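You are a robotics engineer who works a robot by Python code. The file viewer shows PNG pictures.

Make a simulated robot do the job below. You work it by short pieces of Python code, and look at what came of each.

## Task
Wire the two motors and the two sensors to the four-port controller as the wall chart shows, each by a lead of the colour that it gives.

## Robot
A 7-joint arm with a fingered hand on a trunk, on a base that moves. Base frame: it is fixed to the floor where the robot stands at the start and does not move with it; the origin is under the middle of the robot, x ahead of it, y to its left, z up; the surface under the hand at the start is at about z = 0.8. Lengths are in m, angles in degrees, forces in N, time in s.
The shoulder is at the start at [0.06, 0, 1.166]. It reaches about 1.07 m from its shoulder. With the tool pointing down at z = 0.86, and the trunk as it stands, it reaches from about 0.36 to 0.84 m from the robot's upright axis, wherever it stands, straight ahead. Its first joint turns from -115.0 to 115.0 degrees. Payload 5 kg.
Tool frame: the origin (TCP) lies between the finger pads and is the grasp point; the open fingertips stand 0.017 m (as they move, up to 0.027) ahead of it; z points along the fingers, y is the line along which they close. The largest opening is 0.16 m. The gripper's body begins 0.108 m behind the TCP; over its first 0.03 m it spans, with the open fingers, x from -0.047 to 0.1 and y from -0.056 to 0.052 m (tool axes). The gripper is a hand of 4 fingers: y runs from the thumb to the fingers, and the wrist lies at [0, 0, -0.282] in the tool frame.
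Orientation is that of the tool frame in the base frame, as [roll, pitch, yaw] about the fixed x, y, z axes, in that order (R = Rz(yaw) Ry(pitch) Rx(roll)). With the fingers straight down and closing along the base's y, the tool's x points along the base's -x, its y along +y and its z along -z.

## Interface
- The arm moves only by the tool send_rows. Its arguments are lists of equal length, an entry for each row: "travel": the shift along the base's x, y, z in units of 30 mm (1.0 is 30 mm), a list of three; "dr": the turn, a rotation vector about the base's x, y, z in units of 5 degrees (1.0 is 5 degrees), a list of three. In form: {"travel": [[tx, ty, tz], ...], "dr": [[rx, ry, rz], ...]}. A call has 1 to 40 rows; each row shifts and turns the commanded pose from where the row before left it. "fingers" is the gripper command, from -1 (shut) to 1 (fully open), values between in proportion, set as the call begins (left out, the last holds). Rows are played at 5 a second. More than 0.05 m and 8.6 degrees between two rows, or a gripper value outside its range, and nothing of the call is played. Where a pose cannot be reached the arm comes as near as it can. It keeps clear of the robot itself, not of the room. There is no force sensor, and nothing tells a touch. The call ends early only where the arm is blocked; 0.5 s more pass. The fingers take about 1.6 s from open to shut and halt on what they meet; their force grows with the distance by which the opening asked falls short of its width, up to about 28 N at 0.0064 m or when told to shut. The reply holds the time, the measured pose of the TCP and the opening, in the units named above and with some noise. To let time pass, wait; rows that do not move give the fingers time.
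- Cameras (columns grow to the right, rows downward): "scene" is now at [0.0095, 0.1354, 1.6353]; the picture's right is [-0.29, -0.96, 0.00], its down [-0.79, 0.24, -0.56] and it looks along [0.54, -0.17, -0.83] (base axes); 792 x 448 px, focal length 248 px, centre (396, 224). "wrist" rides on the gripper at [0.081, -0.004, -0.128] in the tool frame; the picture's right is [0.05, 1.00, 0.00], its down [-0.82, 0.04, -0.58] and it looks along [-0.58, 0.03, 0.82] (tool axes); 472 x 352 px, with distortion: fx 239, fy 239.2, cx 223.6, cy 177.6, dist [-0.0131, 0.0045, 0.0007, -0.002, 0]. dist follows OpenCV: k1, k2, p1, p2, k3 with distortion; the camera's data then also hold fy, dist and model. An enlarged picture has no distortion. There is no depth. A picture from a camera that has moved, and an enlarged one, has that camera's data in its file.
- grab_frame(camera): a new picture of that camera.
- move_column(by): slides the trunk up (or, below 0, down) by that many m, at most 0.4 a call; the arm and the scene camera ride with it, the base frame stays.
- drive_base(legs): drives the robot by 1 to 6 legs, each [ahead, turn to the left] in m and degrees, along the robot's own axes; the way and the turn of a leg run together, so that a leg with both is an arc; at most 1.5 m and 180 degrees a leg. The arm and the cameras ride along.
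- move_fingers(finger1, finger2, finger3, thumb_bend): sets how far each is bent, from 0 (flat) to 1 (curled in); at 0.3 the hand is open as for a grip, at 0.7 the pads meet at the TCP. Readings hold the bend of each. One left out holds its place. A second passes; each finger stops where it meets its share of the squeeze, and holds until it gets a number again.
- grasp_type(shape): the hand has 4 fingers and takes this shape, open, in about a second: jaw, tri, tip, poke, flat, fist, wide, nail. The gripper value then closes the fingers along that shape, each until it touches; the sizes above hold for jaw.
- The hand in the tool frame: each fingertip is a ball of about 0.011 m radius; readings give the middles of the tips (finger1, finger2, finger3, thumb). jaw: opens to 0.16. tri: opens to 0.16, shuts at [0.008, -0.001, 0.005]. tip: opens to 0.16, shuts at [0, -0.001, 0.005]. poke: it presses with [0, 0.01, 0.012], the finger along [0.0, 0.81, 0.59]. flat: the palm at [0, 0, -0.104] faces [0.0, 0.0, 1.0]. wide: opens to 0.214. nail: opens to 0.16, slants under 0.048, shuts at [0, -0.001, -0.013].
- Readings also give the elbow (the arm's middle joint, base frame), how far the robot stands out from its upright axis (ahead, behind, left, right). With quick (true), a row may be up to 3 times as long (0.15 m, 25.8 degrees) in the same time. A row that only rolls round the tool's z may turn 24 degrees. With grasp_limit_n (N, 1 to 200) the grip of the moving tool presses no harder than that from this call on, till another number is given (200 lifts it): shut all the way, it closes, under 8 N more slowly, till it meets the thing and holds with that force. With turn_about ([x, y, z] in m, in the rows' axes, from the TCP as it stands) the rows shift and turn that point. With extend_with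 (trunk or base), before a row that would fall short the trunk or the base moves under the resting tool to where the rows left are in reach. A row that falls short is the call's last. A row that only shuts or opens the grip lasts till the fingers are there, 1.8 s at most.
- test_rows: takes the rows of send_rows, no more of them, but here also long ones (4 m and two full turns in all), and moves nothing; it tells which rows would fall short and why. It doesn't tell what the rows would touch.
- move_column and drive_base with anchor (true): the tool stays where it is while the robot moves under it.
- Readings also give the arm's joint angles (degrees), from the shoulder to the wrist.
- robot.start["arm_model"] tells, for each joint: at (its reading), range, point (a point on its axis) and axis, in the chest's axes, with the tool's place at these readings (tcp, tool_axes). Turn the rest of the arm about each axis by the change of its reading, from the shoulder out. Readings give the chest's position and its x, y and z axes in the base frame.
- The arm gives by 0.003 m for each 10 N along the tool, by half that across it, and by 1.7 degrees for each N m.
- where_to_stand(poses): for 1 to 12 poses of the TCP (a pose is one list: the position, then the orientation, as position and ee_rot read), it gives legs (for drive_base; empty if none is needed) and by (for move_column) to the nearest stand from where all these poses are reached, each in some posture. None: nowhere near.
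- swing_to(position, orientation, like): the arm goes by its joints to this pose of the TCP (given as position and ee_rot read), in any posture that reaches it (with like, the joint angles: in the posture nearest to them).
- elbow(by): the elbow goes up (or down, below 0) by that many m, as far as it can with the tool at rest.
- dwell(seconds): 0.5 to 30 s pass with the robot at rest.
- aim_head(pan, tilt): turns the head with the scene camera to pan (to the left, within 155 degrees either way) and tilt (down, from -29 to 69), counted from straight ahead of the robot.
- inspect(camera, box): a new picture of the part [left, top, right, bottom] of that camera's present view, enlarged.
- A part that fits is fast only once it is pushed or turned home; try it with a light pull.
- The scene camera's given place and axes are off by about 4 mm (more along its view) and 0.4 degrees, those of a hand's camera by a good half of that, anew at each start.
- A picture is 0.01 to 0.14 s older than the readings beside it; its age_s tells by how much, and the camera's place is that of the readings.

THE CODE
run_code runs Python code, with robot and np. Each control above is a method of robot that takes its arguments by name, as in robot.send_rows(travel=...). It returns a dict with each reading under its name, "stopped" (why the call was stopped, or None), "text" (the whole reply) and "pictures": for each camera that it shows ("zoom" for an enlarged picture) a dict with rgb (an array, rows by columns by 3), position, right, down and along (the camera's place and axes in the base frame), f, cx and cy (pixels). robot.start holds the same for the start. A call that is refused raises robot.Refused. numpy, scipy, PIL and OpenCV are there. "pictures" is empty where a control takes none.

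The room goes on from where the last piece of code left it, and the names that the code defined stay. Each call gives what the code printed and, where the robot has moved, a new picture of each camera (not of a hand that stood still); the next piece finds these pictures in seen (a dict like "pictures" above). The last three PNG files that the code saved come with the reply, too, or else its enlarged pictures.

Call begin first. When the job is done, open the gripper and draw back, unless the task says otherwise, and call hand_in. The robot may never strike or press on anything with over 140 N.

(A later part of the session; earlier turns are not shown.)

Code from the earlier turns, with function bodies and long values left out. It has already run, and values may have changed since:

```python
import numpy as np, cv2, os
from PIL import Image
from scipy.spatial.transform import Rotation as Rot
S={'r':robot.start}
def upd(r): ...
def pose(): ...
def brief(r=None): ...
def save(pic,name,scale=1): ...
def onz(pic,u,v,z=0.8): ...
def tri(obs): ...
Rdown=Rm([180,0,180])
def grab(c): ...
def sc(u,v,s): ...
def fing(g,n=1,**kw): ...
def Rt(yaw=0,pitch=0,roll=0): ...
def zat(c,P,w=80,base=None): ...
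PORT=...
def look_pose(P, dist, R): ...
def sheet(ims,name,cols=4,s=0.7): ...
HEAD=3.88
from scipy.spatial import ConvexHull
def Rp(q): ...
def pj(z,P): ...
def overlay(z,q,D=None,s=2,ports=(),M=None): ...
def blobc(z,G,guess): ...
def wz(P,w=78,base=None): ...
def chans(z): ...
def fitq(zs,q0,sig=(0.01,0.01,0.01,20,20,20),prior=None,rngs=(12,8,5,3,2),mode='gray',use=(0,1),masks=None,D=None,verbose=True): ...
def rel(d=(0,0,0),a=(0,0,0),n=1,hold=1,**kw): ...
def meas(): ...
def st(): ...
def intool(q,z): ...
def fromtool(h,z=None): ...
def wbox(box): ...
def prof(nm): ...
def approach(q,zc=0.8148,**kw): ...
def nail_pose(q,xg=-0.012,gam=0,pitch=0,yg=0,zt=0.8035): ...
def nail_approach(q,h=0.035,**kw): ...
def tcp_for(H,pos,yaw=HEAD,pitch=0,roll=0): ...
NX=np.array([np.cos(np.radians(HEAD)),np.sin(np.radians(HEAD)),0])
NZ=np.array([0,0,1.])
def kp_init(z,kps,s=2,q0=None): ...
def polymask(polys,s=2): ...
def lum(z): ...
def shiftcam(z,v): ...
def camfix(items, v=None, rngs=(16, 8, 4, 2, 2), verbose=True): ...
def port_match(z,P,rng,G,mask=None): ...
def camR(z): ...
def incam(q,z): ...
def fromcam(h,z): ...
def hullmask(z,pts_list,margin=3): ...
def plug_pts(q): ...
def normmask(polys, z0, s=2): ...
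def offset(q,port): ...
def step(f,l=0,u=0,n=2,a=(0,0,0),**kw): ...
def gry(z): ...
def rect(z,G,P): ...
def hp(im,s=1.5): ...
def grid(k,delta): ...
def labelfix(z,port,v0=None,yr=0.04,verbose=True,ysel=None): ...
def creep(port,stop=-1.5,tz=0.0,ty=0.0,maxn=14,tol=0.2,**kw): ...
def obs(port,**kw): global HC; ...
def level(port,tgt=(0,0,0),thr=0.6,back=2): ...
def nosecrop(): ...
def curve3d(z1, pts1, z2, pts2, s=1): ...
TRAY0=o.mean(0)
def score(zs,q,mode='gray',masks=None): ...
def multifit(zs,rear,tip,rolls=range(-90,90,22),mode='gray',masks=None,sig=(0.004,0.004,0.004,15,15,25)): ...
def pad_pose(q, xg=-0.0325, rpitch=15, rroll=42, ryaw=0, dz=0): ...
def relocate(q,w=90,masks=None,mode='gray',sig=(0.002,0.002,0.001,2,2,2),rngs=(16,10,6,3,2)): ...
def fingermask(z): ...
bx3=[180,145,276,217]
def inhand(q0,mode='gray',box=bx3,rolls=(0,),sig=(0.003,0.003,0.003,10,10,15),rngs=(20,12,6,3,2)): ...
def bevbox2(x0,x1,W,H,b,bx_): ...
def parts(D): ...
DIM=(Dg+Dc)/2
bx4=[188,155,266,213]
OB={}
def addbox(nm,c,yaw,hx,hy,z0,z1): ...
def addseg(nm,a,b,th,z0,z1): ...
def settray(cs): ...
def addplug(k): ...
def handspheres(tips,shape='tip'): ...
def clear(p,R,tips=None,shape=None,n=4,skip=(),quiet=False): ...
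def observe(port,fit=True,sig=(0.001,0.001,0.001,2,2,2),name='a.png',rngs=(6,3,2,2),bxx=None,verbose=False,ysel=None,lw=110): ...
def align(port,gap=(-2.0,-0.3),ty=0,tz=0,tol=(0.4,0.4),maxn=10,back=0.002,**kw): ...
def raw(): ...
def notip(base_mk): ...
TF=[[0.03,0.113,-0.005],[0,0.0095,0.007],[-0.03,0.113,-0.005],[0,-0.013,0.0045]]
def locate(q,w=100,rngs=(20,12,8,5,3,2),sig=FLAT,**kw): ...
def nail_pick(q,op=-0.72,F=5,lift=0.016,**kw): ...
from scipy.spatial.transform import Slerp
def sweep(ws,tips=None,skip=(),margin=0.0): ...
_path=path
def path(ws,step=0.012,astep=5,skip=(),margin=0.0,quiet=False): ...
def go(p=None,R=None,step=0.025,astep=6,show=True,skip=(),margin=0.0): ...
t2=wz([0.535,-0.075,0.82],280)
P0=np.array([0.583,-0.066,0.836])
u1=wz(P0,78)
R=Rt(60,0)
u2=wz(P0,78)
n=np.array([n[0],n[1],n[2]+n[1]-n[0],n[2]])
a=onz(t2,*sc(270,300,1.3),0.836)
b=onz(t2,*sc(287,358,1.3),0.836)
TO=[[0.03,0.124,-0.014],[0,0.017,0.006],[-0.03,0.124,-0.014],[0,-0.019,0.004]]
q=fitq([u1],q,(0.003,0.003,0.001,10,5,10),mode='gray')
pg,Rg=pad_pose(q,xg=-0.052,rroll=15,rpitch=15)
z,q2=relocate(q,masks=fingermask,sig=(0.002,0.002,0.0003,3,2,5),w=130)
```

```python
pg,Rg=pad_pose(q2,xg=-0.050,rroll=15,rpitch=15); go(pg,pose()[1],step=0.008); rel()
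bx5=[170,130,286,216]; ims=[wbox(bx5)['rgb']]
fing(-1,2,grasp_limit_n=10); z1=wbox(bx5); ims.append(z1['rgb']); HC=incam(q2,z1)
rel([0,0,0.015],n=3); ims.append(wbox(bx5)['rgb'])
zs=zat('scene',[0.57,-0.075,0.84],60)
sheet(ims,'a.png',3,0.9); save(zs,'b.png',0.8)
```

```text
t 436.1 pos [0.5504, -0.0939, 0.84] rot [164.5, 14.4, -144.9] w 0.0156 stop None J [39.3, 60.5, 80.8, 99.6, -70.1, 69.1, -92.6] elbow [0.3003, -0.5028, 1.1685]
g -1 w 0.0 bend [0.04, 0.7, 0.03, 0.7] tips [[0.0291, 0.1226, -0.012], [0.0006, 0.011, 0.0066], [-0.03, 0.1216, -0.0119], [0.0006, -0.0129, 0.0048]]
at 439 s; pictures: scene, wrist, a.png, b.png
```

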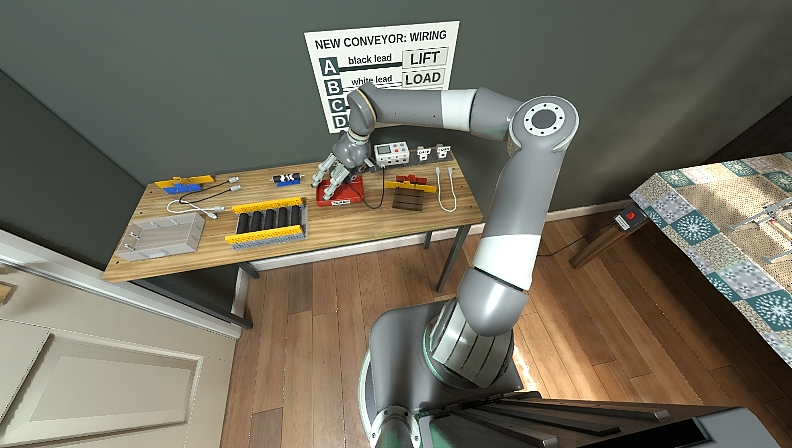

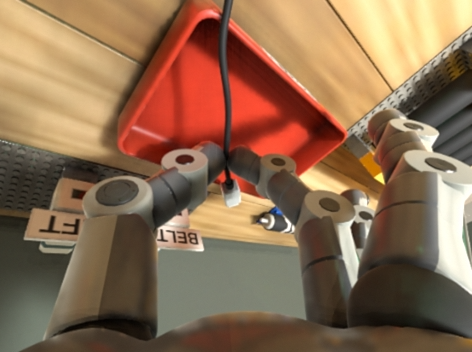

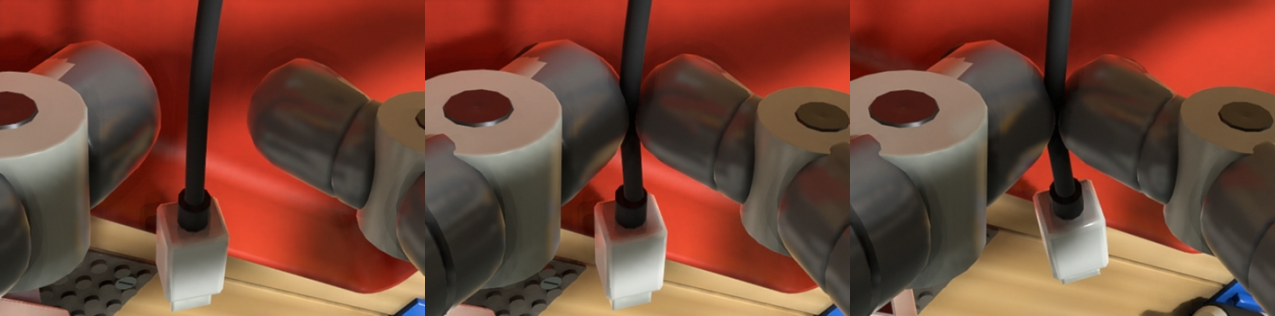

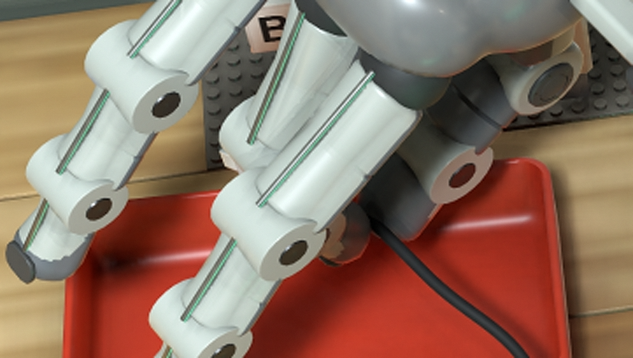

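```python
z,q=inhand(lambda z:fromcam(HC,z)+[0,0,-0.006,3,12,0],mode='col',box=bx4,rolls=(0,10,-10),rngs=(25,14,6,3,2)); H=intool(q,z)
ims=[overlay(z,q,s=1)]
# put the lead level again, body front 1 mm past the rim
qt=np.r_[0.5835,-0.085,0.8362,8,0,0]; p,R=pad_pose(qt,xg=-0.050,rroll=15,rpitch=15)
path([(p+[0,0,0.02],R)],step=0.008,astep=3); path([(p+[0,0,0.0005],R)],step=0.004); rel(); ims.append(wbox(bx5)['rgb'])
sheet(ims,'a.png',2,1.0)
```

```text
score 0.27 q [ 0.5866 -0.066   0.8426] [37.5 22.5 22.7] in tool [-43.   -4.9  20.5] rel roll,yaw,pitch [-9.3  7.1 36.4]
t 441.8 pos [0.5322, -0.0934, 0.8634] rot [164.4, 14.2, -175.6] w 0.0 stop None J [42.1, 49.2, 81.1, 109.7, -71.7, 58.5, -49.5] elbow [0.2602, -0.4884, 1.2329]
t 443.3 pos [0.5348, -0.0936, 0.841] rot [164.7, 14.6, -176.1] w 0.0 stop None J [40.9, 50.6, 79.0, 110.9, -74.5, 55.9, -46.0] elbow [0.2693, -0.4868, 1.2259]
at 444 s; pictures: scene, wrist, a.png
```

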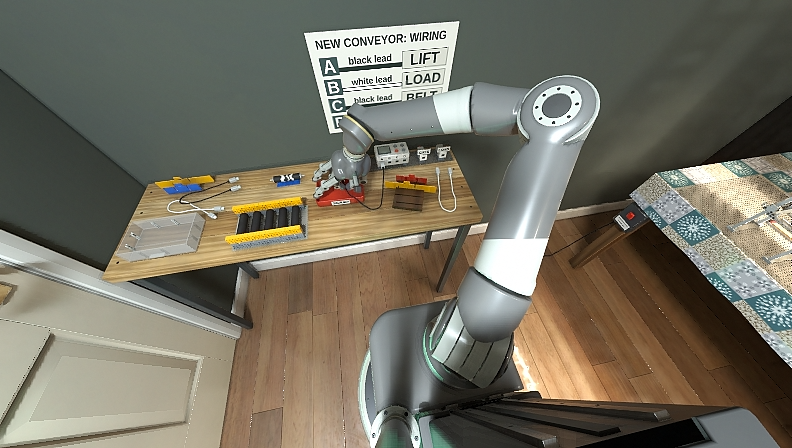

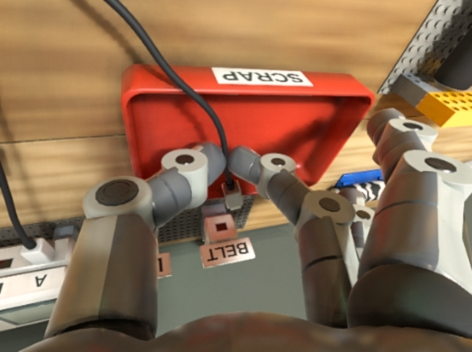

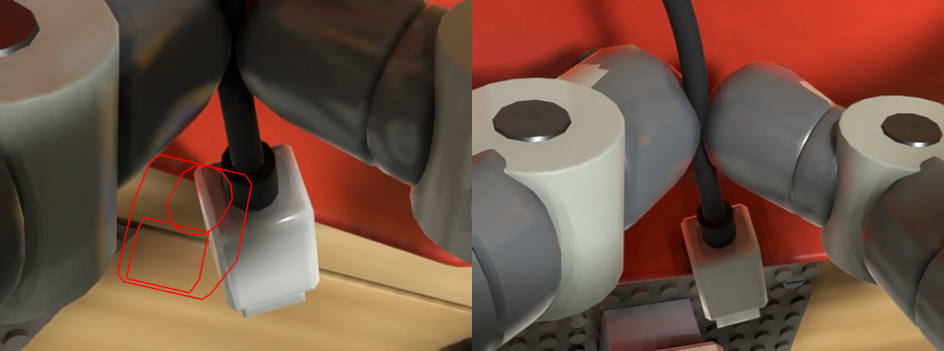

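```python
fing(-0.9,2)
z=wbox(bx4); save(z,'a.png',2)
```

```text
g -0.9 w 0.0087 bend [0.02, 0.68, 0.01, 0.68] tips [[0.03, 0.1251, -0.0152], [-0.0003, 0.0135, 0.0059], [-0.0301, 0.125, -0.0146], [0.0001, -0.0169, 0.0039]]
at 445 s; pictures: scene, wrist, a.png
```

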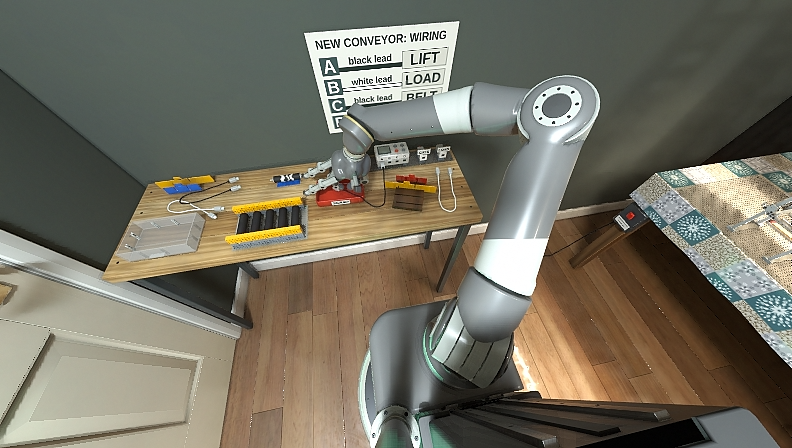

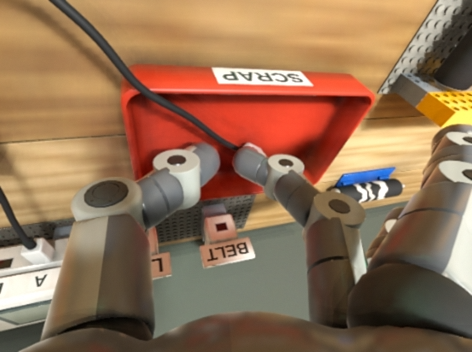

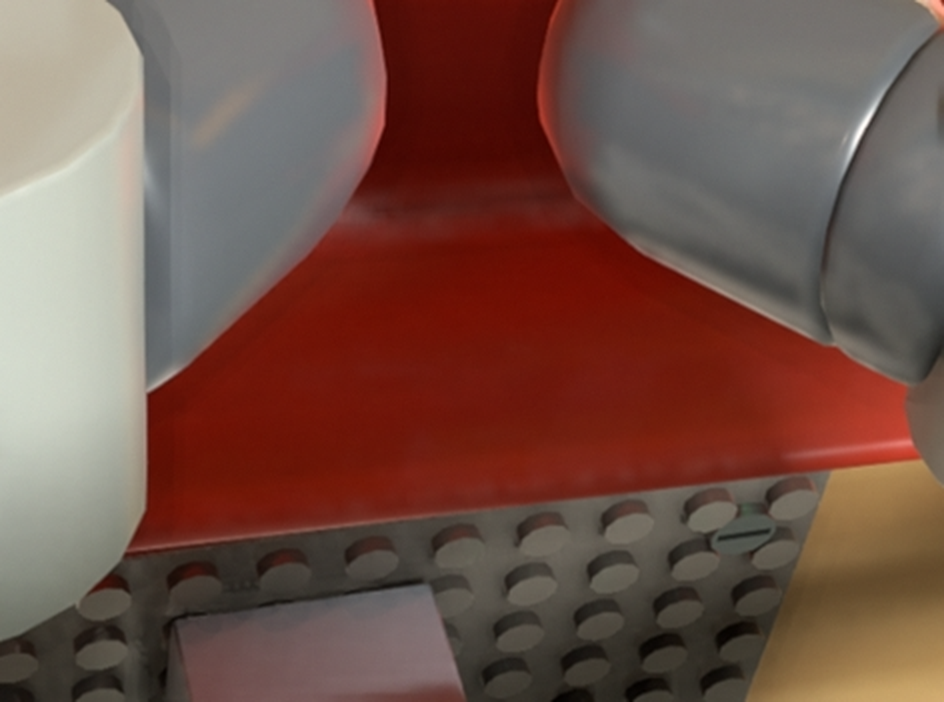

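```python
go(pose()[0]+[0,0,0.06],None); fing(-0.2,1)
P0=onz(grab('scene'),336,190,0.812)
P0=np.array([0.55,-0.055,0.812])
R=Rt(45,0); go(look_pose(P0,0.235,R)+R@np.array([-0.012,0,0]),R,margin=8); rel(); u1=wz(P0,150); save(u1,'a.png',1.6)
```

```text
t 446.1 pos [0.535, -0.0918, 0.9029] rot [164.5, 14.6, -176.0] w 0.0087 stop None J [43.2, 46.8, 84.3, 107.5, -69.2, 62.2, -52.1] elbow [0.2459, -0.4882, 1.251]
g -0.2 w 0.0628 bend [0.01, 0.54, 0.01, 0.54] tips [[0.03, 0.1251, -0.0152], [-0.0003, 0.0415, 0.0054], [-0.0301, 0.125, -0.0146], [-0.0004, -0.0438, 0.0036]]
t 449.1 pos [0.5213, -0.0896, 0.875] rot [180.0, -0.2, -135.3] w 0.0634 stop None J [24.3, 49.2, 72.9, 92.4, -74.8, 90.2, -102.2] elbow [0.3, -0.4066, 1.2307]
at 450 s; pictures: scene, wrist, a.png
```

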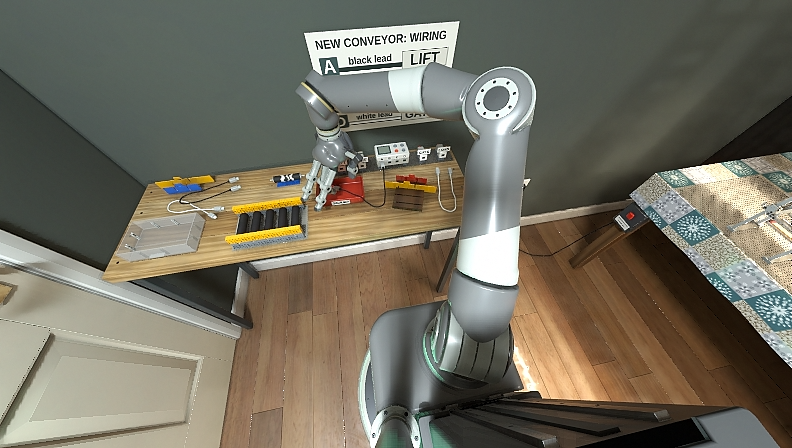

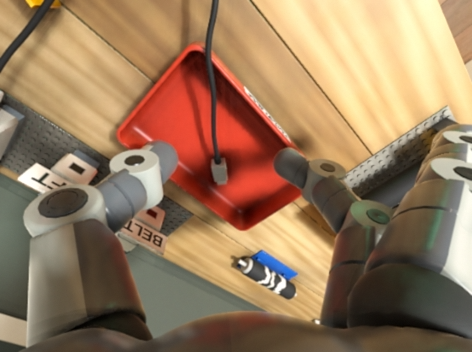

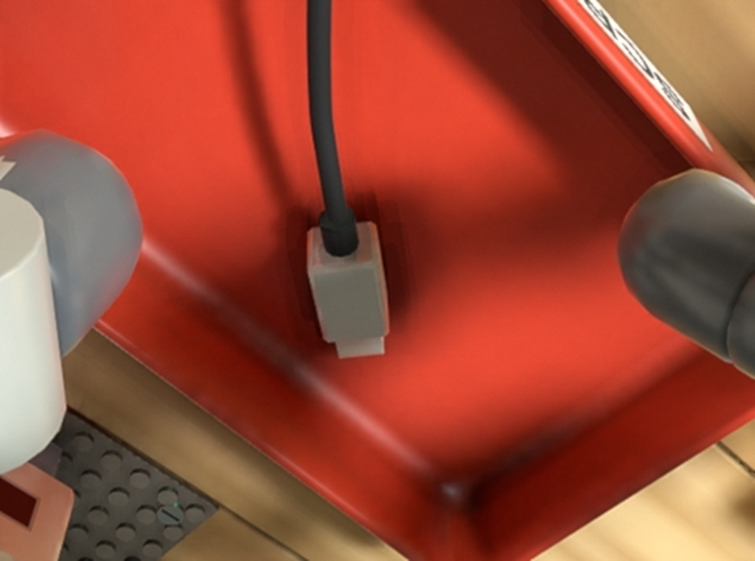

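```python
def darkcurve(z,p0,p1,n=12,half=25,thr=None):
    # centre points of a dark (or white) lead between two image points, row/column-wise
    a=np.asarray(z['rgb']).astype(float); return a
u1w=wz([0.52,-0.10,0.82],230)
R=Rt(0,12); go([0.50,-0.10,0.90],R,margin=8); rel(); u2w=wz([0.52,-0.10,0.82],230); u2=wz(P0,90)
sheet([u1w['rgb'],u2w['rgb']],'a.png',2,1.6)
```

```text
t 451.6 pos [0.498, -0.0991, 0.899] rot [-179.9, 12.5, 179.8] w 0.0634 stop None J [32.5, 38.3, 78.0, 106.9, -73.9, 75.6, -44.0] elbow [0.2405, -0.4208, 1.2837]
at 452 s; pictures: scene, wrist, a.png
```

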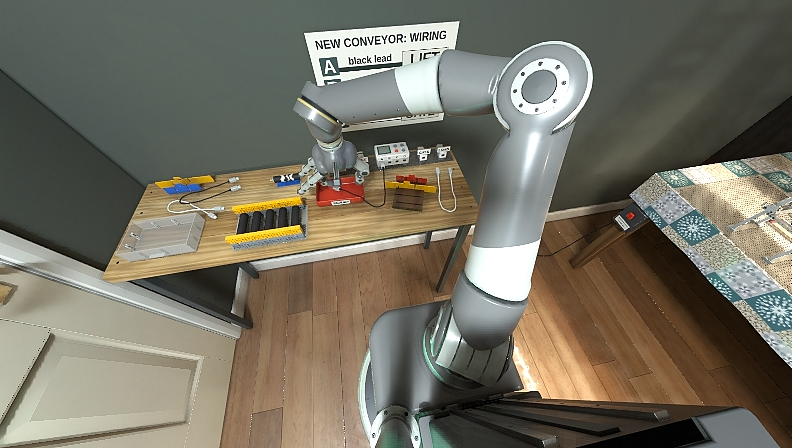

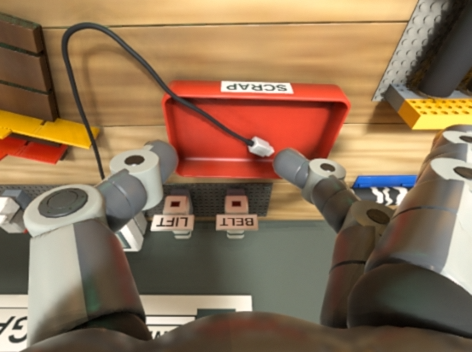

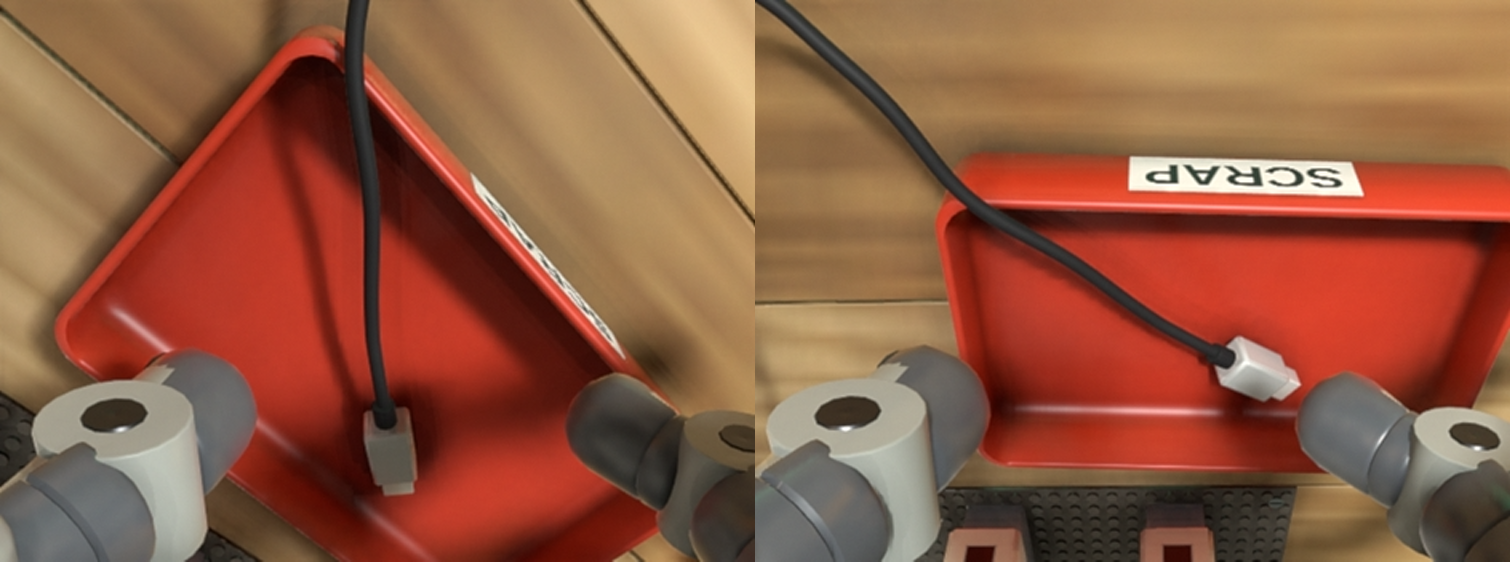

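```python
CB=curve3d(u1w,[(383,400),(374,350),(372,290),(372,220),(366,150),(355,80)],u2w,[(x_-755,y_) for x_,y_ in [(1215,353),(1170,329),(1120,295),(1070,260),(1020,231),(975,205),(940,170)]],1.6)
a=tri([(u1w,*sc(387,423,1.6)),(u2w,*sc(1232-755,357,1.6))])[0]; b=tri([(u1w,*sc(398,482,1.6)),(u2w,*sc(1288-755,386,1.6))])[0]; print(a,b)
q=multifit([u1,u2],a,b,rolls=(-15,0,15)); Image.fromarray(overlay(u2,q,s=1)).save('a.png')
```

```text
[ 0.543  -0.0756  0.8175] 0.02
[ 0.5333 -0.0892  0.8199] 0.01
[ 0.5211 -0.1026  0.8232] 0.12
[ 0.5083 -0.1158  0.8273] 0.0
[ 0.4981 -0.1281  0.8304] 0.05
[ 0.4902 -0.1394  0.8318] 0.08
[ 0.5496 -0.067   0.8124] [ 0.5648 -0.0456  0.8071]
0.85 [ 0.5607 -0.0513  0.8094] [54.9 15.   1.6]
0.85 [ 0.5607 -0.0513  0.8094] [54.9 15.   1.7]
0.85 [ 0.5607 -0.0513  0.8094] [54.9 15.   1.7]
at 452 s; pictures: a.png
```

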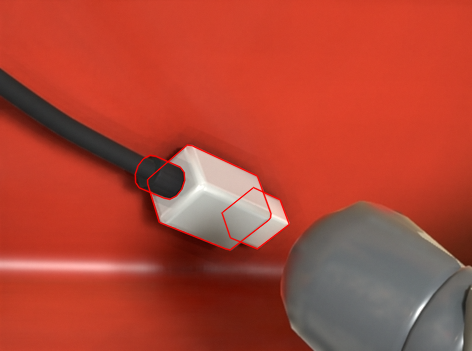

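```python
OB['table']=(OB['table'][0],OB['table'][1],OB['table'][2])
def pad_pick(q,xg=-0.0305,rroll=7,rpitch=20,dz=0.002,op=-0.78,F=12,zsig=0.0001,mode='gray',lift=0.02,skip=(),ryaw=0):
    kw=dict(xg=xg,rroll=rroll,rpitch=rpitch,dz=dz,ryaw=ryaw); sg=(0.003,0.003,zsig,2,1,2)
    pg,Rg=pad_pose(q,**kw); clear(pg,Rg,tips=TO); fing(op,1); up=-Rg[:,2]*0.5+NZ*0.5
    go(pg+up*0.04,Rg,skip=skip); rel()
    z,q2=relocate(q,masks=fingermask,sig=sg,mode=mode); pg,Rg=pad_pose(np.r_[q2[:3],q[3:]],**kw); d=pg+up*0.013-pose()[0]; rel(d,n=3)
    z,q2=relocate(np.r_[q2[:2],q[2:]],masks=fingermask,sig=sg,mode=mode); pg,Rg=pad_pose(np.r_[q2[:3],q[3:]],**kw); d=pg-pose()[0]; print(np.round(d*1000,1)); rel(d,n=3)
    z0,q2=relocate(np.r_[q2[:2],q[2:]],masks=fingermask,sig=sg,mode=mode); pg,Rg=pad_pose(np.r_[q2[:3],q[3:]],**kw); d=pg-pose()[0]; print('left',np.round(d*1000,1)); brief()
    if np.linalg.norm(d[:2])>0.0013:
        rel([d[0],d[1],0]); z0,q2=relocate(np.r_[q2[:2],q[2:]],masks=fingermask,sig=sg,mode=mode); pg,Rg=pad_pose(np.r_[q2[:3],q[3:]],**kw); print('left',np.round((pg-pose()[0])*1000,1))
    S['q0']=q2; S['z0']=z0; S['im0']=overlay(z0,q2,s=1)
    return q2
def pad_close(F=12,lift=0.02):
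    global HC
    HC=incam(S['q0'],S['z0']); ims=[S['im0']]
    fing(-1,2,grasp_limit_n=6); fing(-1,3,grasp_limit_n=F); ims.append(wbox(bx3)['rgb'])
    rel([0,0,lift],n=4); upd(robot.move_fingers(finger1=0,finger3=0)); ims.append(wbox(bx3)['rgb']); print(S['r']['fingertips'])
    sheet(ims,'a.png',3,0.9)
q2=pad_pick(q); pad_close()
```

```text
[(-2.9, 'tray2', 'thumb1'), (0.5, 'table', 'thumbnail'), (14.0, 'conv', 'f3_0'), (14.0, 'tray0', 'f2_drum1')]
g -0.78 w 0.0155 bend [0.03, 0.67, 0.01, 0.66] tips [[0.0306, 0.122, -0.0121], [-0.0007, 0.0173, 0.0066], [-0.0293, 0.1243, -0.0137], [-0.0003, -0.0207, 0.0044]]
t 456.4 pos [0.5469, -0.0788, 0.8641] rot [171.5, 4.5, -127.8] w 0.0171 stop None J [26.2, 55.9, 74.8, 87.1, -71.9, 88.4, -114.5] elbow [0.3208, -0.4261, 1.1923]
q [ 0.559  -0.0524  0.8094] [54.3 15.2 -1. ] n 126 med 0.23 sd [0.05 0.08 0.1 ] [0.2 0.3 0.3]
q [ 0.5592 -0.0531  0.8094] [54.6 15.7  0.2] n 95 med 0.03 sd [0.05 0.09 0.1 ] [0.2 0.2 0.4]
[  0.2  -0.1 -14.1]
q [ 0.5607 -0.0508  0.8094] [54.2 14.4 -0.8] n 127 med 0.25 sd [0.05 0.09 0.1 ] [0.1 0.2 0.3]
left [ 1.2  2.8 -1.5]
t 458.9 pos [0.543, -0.078, 0.8258] rot [171.7, 4.5, -128.0] w 0.0175 stop None J [26.3, 58.8, 73.9, 89.9, -74.0, 84.2, -110.8] elbow [0.3284, -0.4287, 1.1757]
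q [ 0.5587 -0.0531  0.8094] [54.7 15.5  0.1] n 117 med 0.02 sd [0.05 0.09 0.1 ] [0.1 0.2 0.3]
left [-1.5 -1.6 -1.5]
g -1 w 0.0 bend [0.02, 0.7, 0.04, 0.7] tips [[0.0302, 0.1233, -0.0144], [-0.0002, 0.0089, 0.0076], [-0.0299, 0.121, -0.013], [0.0004, -0.014, 0.0049]]
g -1 w 0.0 bend [0.19, 0.7, 0.16, 0.7] tips [[0.0294, 0.1043, 0.0005], [-0.0002, 0.0089, 0.0076], [-0.0301, 0.1067, -0.001], [0.0001, -0.0137, 0.0036]]
[[0.0295, 0.1176, -0.0092], [-0.0002, 0.0089, 0.0076], [-0.0301, 0.1155, -0.0078], [0.0001, -0.0137, 0.0036]]
at 465 s; pictures: scene, wrist, a.png
```

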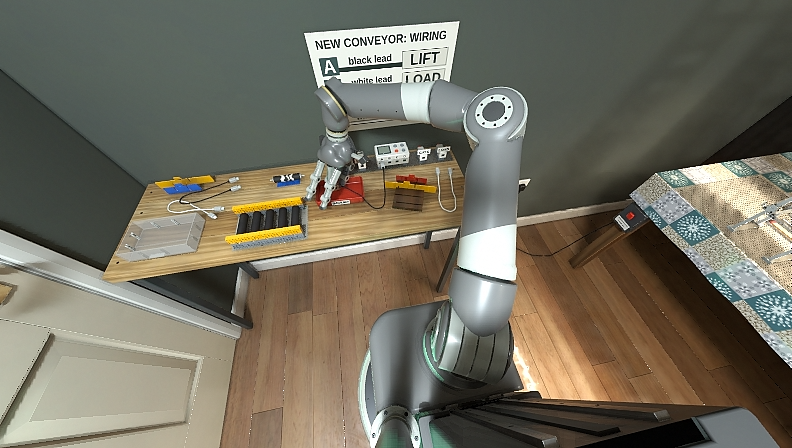

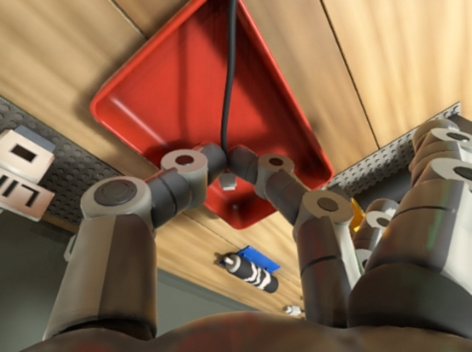

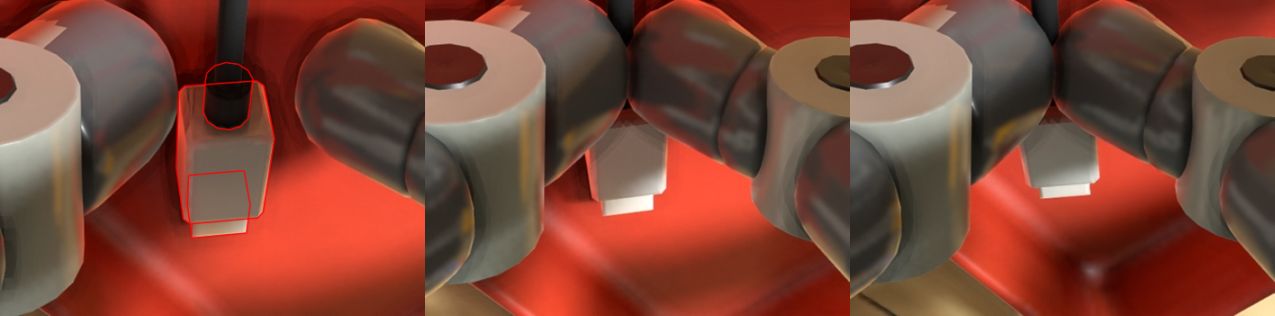

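```python
rel([0,0,0.02],n=3)
z,q=inhand(lambda z:fromcam(HC,z)+[-0.001,-0.001,-0.003,0,5,0],mode='gray',box=bx4,rolls=(0,8,-8),sig=(0.004,0.004,0.004,8,10,10),rngs=(20,12,6,3,2,2))
Image.fromarray(overlay(z,q,s=2,M=S['M'][0])[0:550,200:750]).save('a.png')
```

```text
score 0.36 q [ 0.554  -0.0542  0.8508] [48.8 13.7  6.9] in tool [-21.3   3.   16.5] rel roll,yaw,pitch [ 0.4  5.6 17.8]
at 466 s; pictures: scene, wrist, a.png
```

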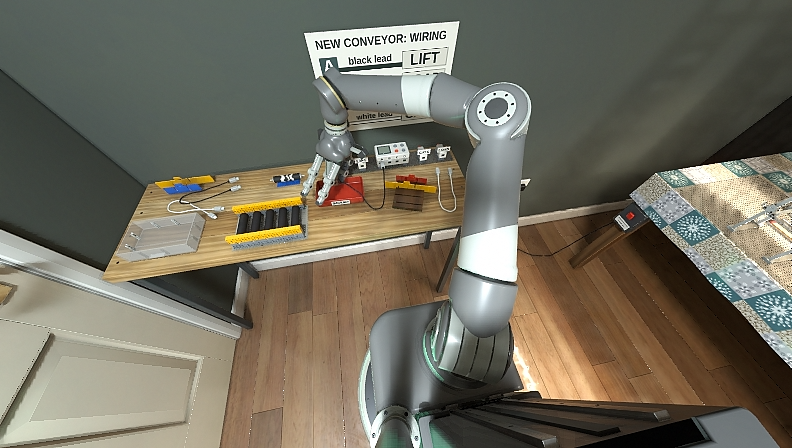

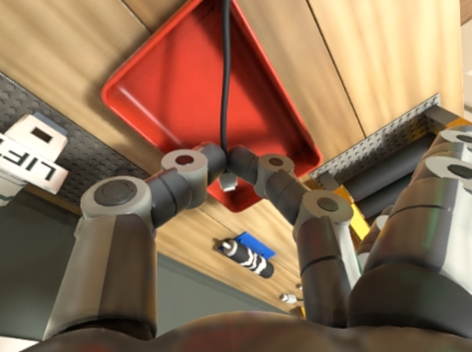

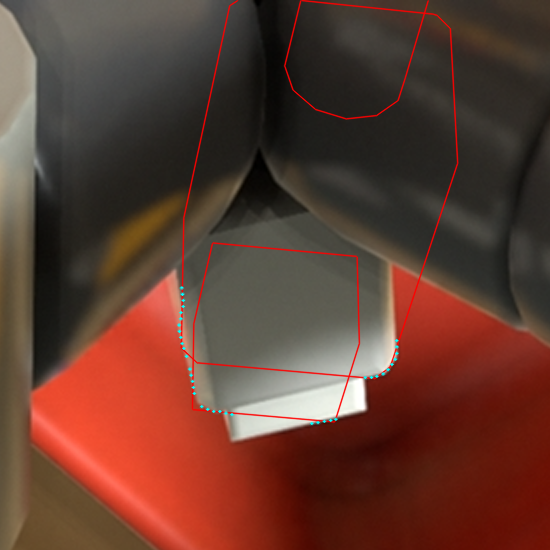

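```python
def raster(z,mk):
    h,w=z['rgb'].shape[:2]; m=np.array([[mk((x_,y_)) for x_ in range(2,w,4)] for y_ in range(2,h,4)],np.uint8)
    return cv2.resize(m,(m.shape[1]*4,m.shape[0]*4),interpolation=cv2.INTER_NEAREST)
def fast_sil(z,q,PS):
    R=Rp(q); uv=[pj(z,p@R.T+q[:3]) for p in PS]; hs=[ConvexHull(u) for u in uv]; P=[];N=[]
    for i in (0,1):
        v=uv[i][hs[i].vertices]; e=np.roll(v,-1,0)-v; L=np.linalg.norm(e,axis=1); s=np.arange(1,L.sum(),4.0); c=np.r_[0,np.cumsum(L)]; k=np.searchsorted(c,s)-1
        p=v[k]+e[k]*((s-c[k])/L[k])[:,None]; n=np.c_[e[k,1],-e[k,0]]/L[k,None]; keep=np.ones(len(p),bool)
        for j in range(3):
            if j!=i: keep&=(p@hs[j].equations[:,:2].T+hs[j].equations[:,2]).max(1)>1.5
        P.append(p[keep]);N.append(n[keep])
    return np.vstack(P),np.vstack(N)
def global_inhand(z,rr=(-15,50),ry=(-15,15),rp=(5,45),xg=(-0.036,-0.027),n=2500,seed=0,top=6,mk=None):
    rng=np.random.default_rng(seed); mk=mk or fingermask(z); m=raster(z,mk); Hh,W=z['rgb'].shape[:2]; PS=parts(DIM)
    ch=chans(z); gx=[cv2.Sobel(c,cv2.CV_32F,1,0)/8 for c in ch]; gy=[cv2.Sobel(c,cv2.CV_32F,0,1)/8 for c in ch]; E=[]
    for a in np.arange(12)*np.pi/12:
        g=np.sqrt(sum((x_*np.cos(a)+y_*np.sin(a))**2 for x_,y_ in zip(gx,gy))); t=np.sqrt(sum((-x_*np.sin(a)+y_*np.cos(a))**2 for x_,y_ in zip(gx,gy)))
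        E.append(cv2.GaussianBlur(cv2.dilate(np.clip((g-2*t)/0.03,0,1).astype(np.float32),np.ones((3,3))),(0,0),1.5))
    E=np.array(E); c=z['tcp']+z['R']@((z['tips'][1]*0.53+z['tips'][3]*0.47)); out=[]; sh=np.array([(a,b) for a in range(-14,15,2) for b in range(-14,15,2)])
    for i in range(n):
        ro,ya,pi,xx,dz=rng.uniform(*rr),rng.uniform(*ry),rng.uniform(*rp),rng.uniform(*xg),rng.uniform(-0.002,0.005)
        Rrel=Rot.from_euler('x',ro,degrees=True).as_matrix()@Rot.from_euler('z',ya,degrees=True).as_matrix()@Rot.from_euler('y',-pi,degrees=True).as_matrix()@Rdown
        Rq=z['R']@Rrel.T; q=np.r_[c+z['R'][:,2]*dz-Rq[:,0]*xx,Rot.from_matrix(Rq).as_euler('ZYX',degrees=True)]
        p,nn=fast_sil(z,q,PS); pi_=np.round(p).astype(int); ok=(pi_[:,0]>16)&(pi_[:,1]>16)&(pi_[:,0]<W-17)&(pi_[:,1]<Hh-17); pi_,nn=pi_[ok],nn[ok]; ok=m[pi_[:,1],pi_[:,0]]>0; pi_,nn=pi_[ok],nn[ok]
        if len(pi_)<20: continue
        ai=np.round(np.arctan2(nn[:,1],nn[:,0])/np.pi*12).astype(int)%12
        s=E[ai[None],pi_[None,:,1]+sh[:,1,None],pi_[None,:,0]+sh[:,0,None]].sum(1)/(len(pi_)+15); k=s.argmax(); dep=(q[:3]-z['position'])@z['along']
        q[:3]+=(z['right']*sh[k,0]+z['down']*sh[k,1])*dep/z['f']; out.append((s[k],q))
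    out.sort(key=lambda t:-t[0]); res_=[]
    for s,q in out[:top]:
        q=fitq(z,q,(0.004,0.004,0.004,8,8,8),rngs=(5,3,2,2,2),mode='col',masks=[mk],verbose=False); res_.append((score([z],q,'col',[mk]),q,S['M']))
    res_.sort(key=lambda t:-t[0])
    for s,q,_ in res_[:3]:
        h=intool(q,z); relR=Rot.from_matrix(h[1].T@Rdown.T).as_euler('XZY',degrees=True); pc=Rp(q).T@(c-q[:3])
        print(round(s,2),'rel roll,yaw,pitch',np.round(relR*[1,1,-1],1),'pinch in plug',np.round(pc*1000,1),'dep',round(np.linalg.norm(q[:3]-z['position'])*1000,1))
    S['M']=res_[0][2]; return res_[0][1]
q=global_inhand(z)
Image.fromarray(overlay(z,q,s=2,M=S['M'][0])[0:550,200:750]).save('a.png')
```

```text
0.98 rel roll,yaw,pitch [13.3 -7.  22.5] pinch in plug [-28.7  -2.    2.6] dep 186.1
0.98 rel roll,yaw,pitch [13.2 -7.  22.6] pinch in plug [-28.5  -1.9   2.5] dep 185.8
0.98 rel roll,yaw,pitch [13.2 -7.1 22.5] pinch in plug [-28.6  -1.9   2.6] dep 186.0
at 466 s; pictures: a.png
```

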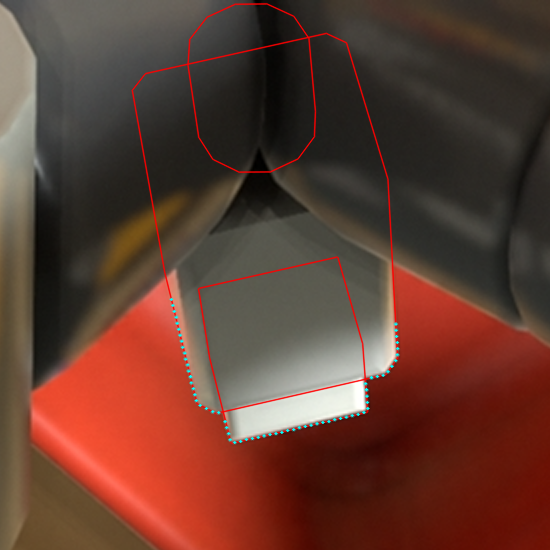

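```python
HC=incam(q,z); H=intool(q,z); print(S['r']['fingertips'])
def table(port,rows=((10,8),(4,2),(3,0),(0,0),(-9,0)),**kw):
    for gap,dz in rows:
        p,R=tcp_for(H,PORT[port]-NX*(0.009+gap/1000)+NZ*dz/1000,**kw); print(gap,dz,end=' '); clear(p,R)
table('LIFT')
```

```text
[[0.0298, 0.1261, -0.0162], [-0.0002, 0.0089, 0.0076], [-0.0298, 0.1223, -0.0133], [0.0001, -0.0137, 0.0036]]
10 8 [(4.7, 'tray2', 'f2nail'), (5.6, 'tray3', 'f2nail'), (22.9, 'BELTlab', 'f3_0'), (29.4, 'table', 'thumbnail')]
4 2 [(1.1, 'tray2', 'f2_0'), (1.9, 'tray3', 'f2_0'), (15.5, 'BELTlab', 'f3_0'), (23.4, 'table', 'thumbnail')]
3 0 [(-0.4, 'tray2', 'f2_0'), (0.7, 'tray3', 'f2_0'), (13.4, 'BELTlab', 'f3_0'), (21.4, 'table', 'thumbnail')]
0 0 [(1.3, 'tray2', 'f2_0'), (2.7, 'tray3', 'f2_0'), (12.7, 'BELTlab', 'f3_0'), (21.4, 'table', 'thumbnail')]
-9 0 [(8.3, 'tray2', 'f2_0'), (10.1, 'tray3', 'f2_0'), (12.3, 'BELTlab', 'f3_0'), (15.6, 'LIFT', 'f2_0')]
at 466 s; pictures: none, as the robot has not moved
```

```python
def bring(port,gap=10,dz=8,via=0.03,**kw):
    p,R=tcp_for(H,PORT[port]-NX*(0.009+gap/1000)+NZ*dz/1000)
    path([(p+NZ*via-NX*0.004,R)],step=0.01,astep=4); path([(p,R)],step=0.006); rel()
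MK=fingermask; OPT=dict(bxx=bx4,lw=110)
bring('LIFT'); o=obs('LIFT',sig=(0.0006,0.001,0.0006,3,3,3),rngs=(10,5,3,2,2),**OPT)
Image.fromarray(S['ov'][0:600,200:750]).save('a.png')
```

```text
t 469.8 pos [0.5771, -0.156, 0.8805] rot [166.2, 20.1, 172.0] w 0.1303 stop None J [47.2, 44.4, 80.0, 110.7, -76.9, 55.2, -37.4] elbow [0.2291, -0.4976, 1.2553]
t 471.3 pos [0.5807, -0.1592, 0.8531] rot [165.7, 20.1, 171.4] w 0.1303 stop None J [45.8, 45.8, 76.6, 111.8, -79.1, 51.8, -34.1] elbow [0.2379, -0.4972, 1.249]
tip [-8.99 -1.8   9.01] rigid [-9.2  -2.17  9.31] ypr [0.4 0.2 7.5] moved 0.28 dep 186.4 fix [-0.6 -1.4 -1.2] ncc 0.99
at 472 s; pictures: scene, wrist, a.png
```

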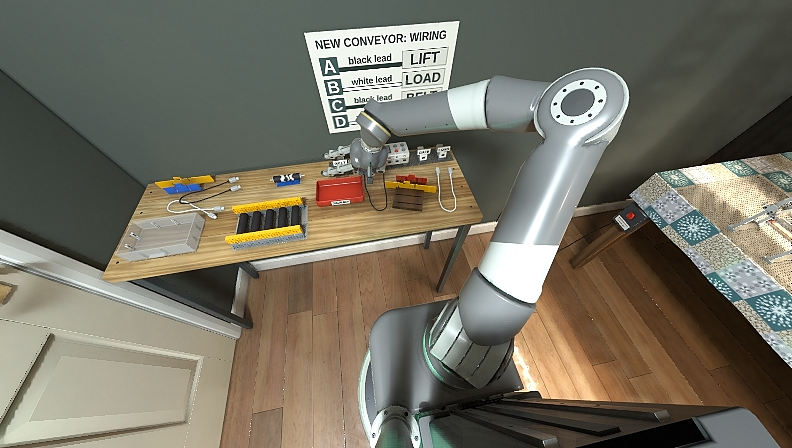

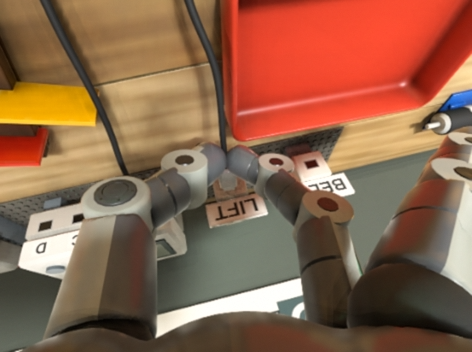

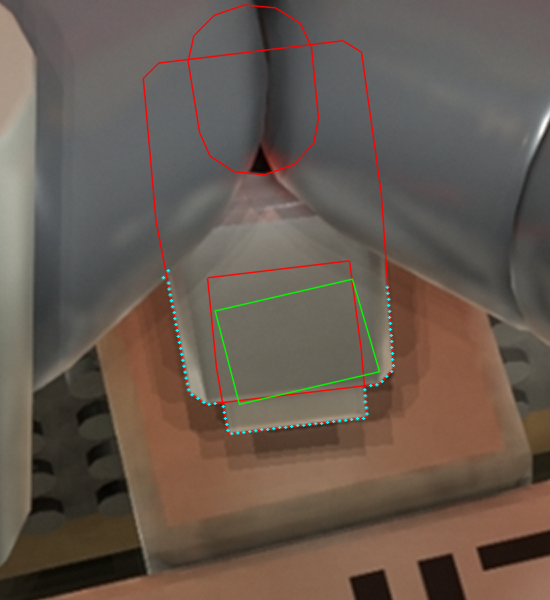

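```python
H=intool(S['q'],S['z']); print(S['r']['fingertips']); table('LIFT')
level('LIFT',back=0); o=obs('LIFT',sig=(0.0006,0.001,0.0006,3,3,3),**OPT)
level('LIFT',back=0,thr=1.2); o=obs('LIFT',sig=(0.0006,0.001,0.0006,3,3,3),**OPT)
Image.fromarray(S['ov'][0:600,200:750]).save('a.png')
```

```text
[[0.0303, 0.1281, -0.0173], [-0.0002, 0.0089, 0.0076], [-0.03, 0.1293, -0.0189], [0.0001, -0.0137, 0.0036]]
10 8 [(1.7, 'tray2', 'f2nail'), (2.4, 'tray3', 'f2nail'), (22.3, 'BELTlab', 'f3_0'), (30.1, 'table', 'thumbnail')]
4 2 [(-1.9, 'tray2', 'f2_0'), (-1.1, 'tray3', 'f2_0'), (16.5, 'BELTlab', 'f3_0'), (24.1, 'table', 'thumbnail')]
3 0 [(-3.4, 'tray2', 'f2_0'), (-2.3, 'tray3', 'f2_0'), (15.2, 'BELTlab', 'f3_0'), (22.1, 'table', 'thumbnail')]
0 0 [(-1.6, 'tray2', 'f2_0'), (-0.1, 'tray3', 'f2_0'), (14.1, 'BELTlab', 'f3_0'), (22.1, 'table', 'thumbnail')]
-9 0 [(5.9, 'tray2', 'f2_0'), (7.7, 'tray3', 'f2_0'), (12.9, 'BELTlab', 'f3_0'), (17.0, 'LIFT', 'f2_0')]
tip [-9.58 -1.69  8.98] rigid [-9.56 -1.71  9.18] ypr [-0.1  0.5  0.9] moved 0.12 dep 186.4 fix [-0.3 -0.5 -0.3] ncc 0.99
tip [-9.52 -1.69  8.94] rigid [-9.58 -1.69  8.98] ypr [-0.1  0.6  0.9] moved 0.0 dep 186.5 fix [-0.3 -0.5 -0.3] ncc 0.99
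at 473 s; pictures: scene, wrist, a.png
```

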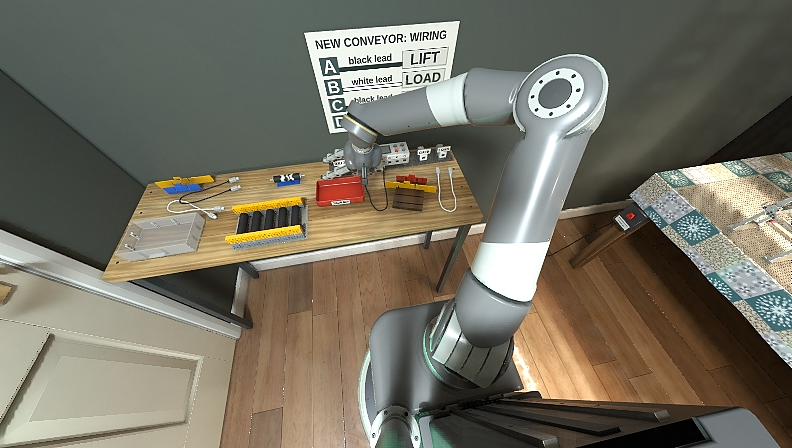

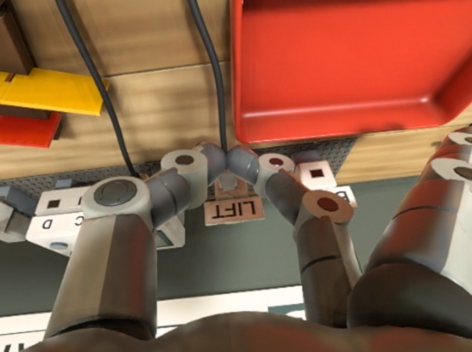

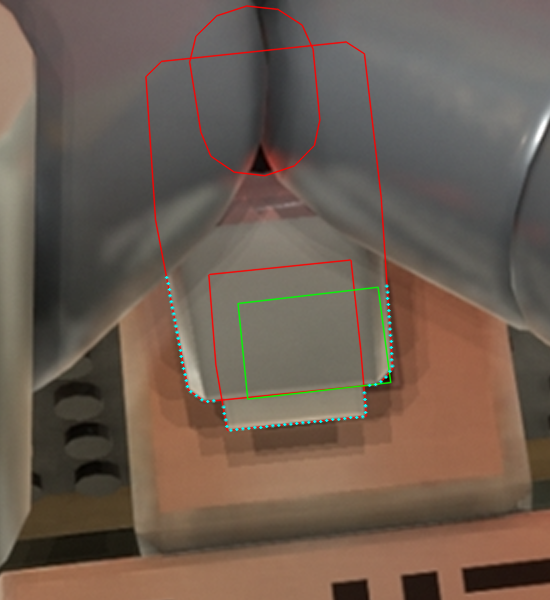

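```python
step(-3.5-o[0],-o[1]-0.3,4-o[2],n=2); o=obs('LIFT',**OPT)
step(-2-o[0],-o[1]*0.7,0.6-o[2],n=2)
o,ok=align('LIFT',back=0.0015,**OPT); print(ok); ims=[raw()]
if ok:
    step(2.2-o[0],0,0,n=2); obs('LIFT',**OPT); ims.append(raw())
sheet(ims,'a.png',2,1.2)
```

```text
tip [-4.07 -1.51  5.32] rigid [-4.09 -1.57  5.37] ypr [0.2 0.8 1.2] moved 0.04 dep 186.5 fix [ 0.3 -0.   0.4] ncc 0.99
tip [-0.49 -0.41  5.22] rigid [-0.59 -1.22  5.02] ypr [1.  0.3 2.3] moved 0.68 dep 186.5 fix [0.4 0.8 0.3] ncc 0.99
tip [-1.86  1.56  5.05] rigid [-2.28  1.33  4.33] ypr [-0.7 -0.7  2.2] moved 0.88 dep 186.6 fix [-0.7  0.6 -0.6] ncc 0.99
tip [-1.28  0.34  4.82] rigid [-1.64  0.    4.06] ypr [-0.8 -1.4  4.1] moved 0.84 dep 186.6 fix [-0.5  0.1 -0.3] ncc 0.99
tip [-0.89  0.07  4.54] rigid [-1.13 -0.06  3.98] ypr [-4.  -2.4  3.4] moved 0.8 dep 186.6 fix [-0.2 -1.  -0.6] ncc 0.99
tip [-1.02  2.68  2.13] rigid [-0.7   2.62  2.79] ypr [-4.5 -2.2  3.6] moved 0.7 dep 186.6 fix [-0.1 -0.8  0.4] ncc 0.99
tip [-0.98  0.74  1.88] rigid [-0.98  1.49  1.74] ypr [-4.6 -2.4  2.8] moved 0.76 dep 186.6 fix [0.7 0.1 0.5] ncc 0.99
tip [-0.71 -0.47  0.5 ] rigid [-0.78 -0.62  0.39] ypr [-4.4 -2.4  3. ] moved 0.19 dep 186.6 fix [-0.5 -0.3 -0.5] ncc 0.99
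tip [-0.41 -0.51 -0.49] rigid [-0.4  -0.56 -0.5 ] ypr [-3.7 -2.5  1.6] moved 0.07 dep 186.6 fix [ 0.1 -0.3 -1.8] ncc 0.99
tip [-2.65  1.49 -2.36] rigid [-2.76  1.33 -2.56] ypr [-3.9 -2.4  0.8] moved 0.28 dep 186.6 fix [0.2 0.6 0.3] ncc 0.99
tip [-2.29 -0.51 -3.41] rigid [-2.25  0.66 -3.47] ypr [-6.1 -2.3  1. ] moved 0.81 dep 186.5 fix [ 0.4 -0.7  0.9] ncc 0.99
tip [-1.66 -1.03 -3.63] rigid [-1.67 -0.13 -3.76] ypr [-7.7 -2.1  0.3] moved 0.66 dep 186.5 fix [-0.2 -0.9 -0.4] ncc 0.99
False
at 485 s; pictures: scene, wrist, a.png
```

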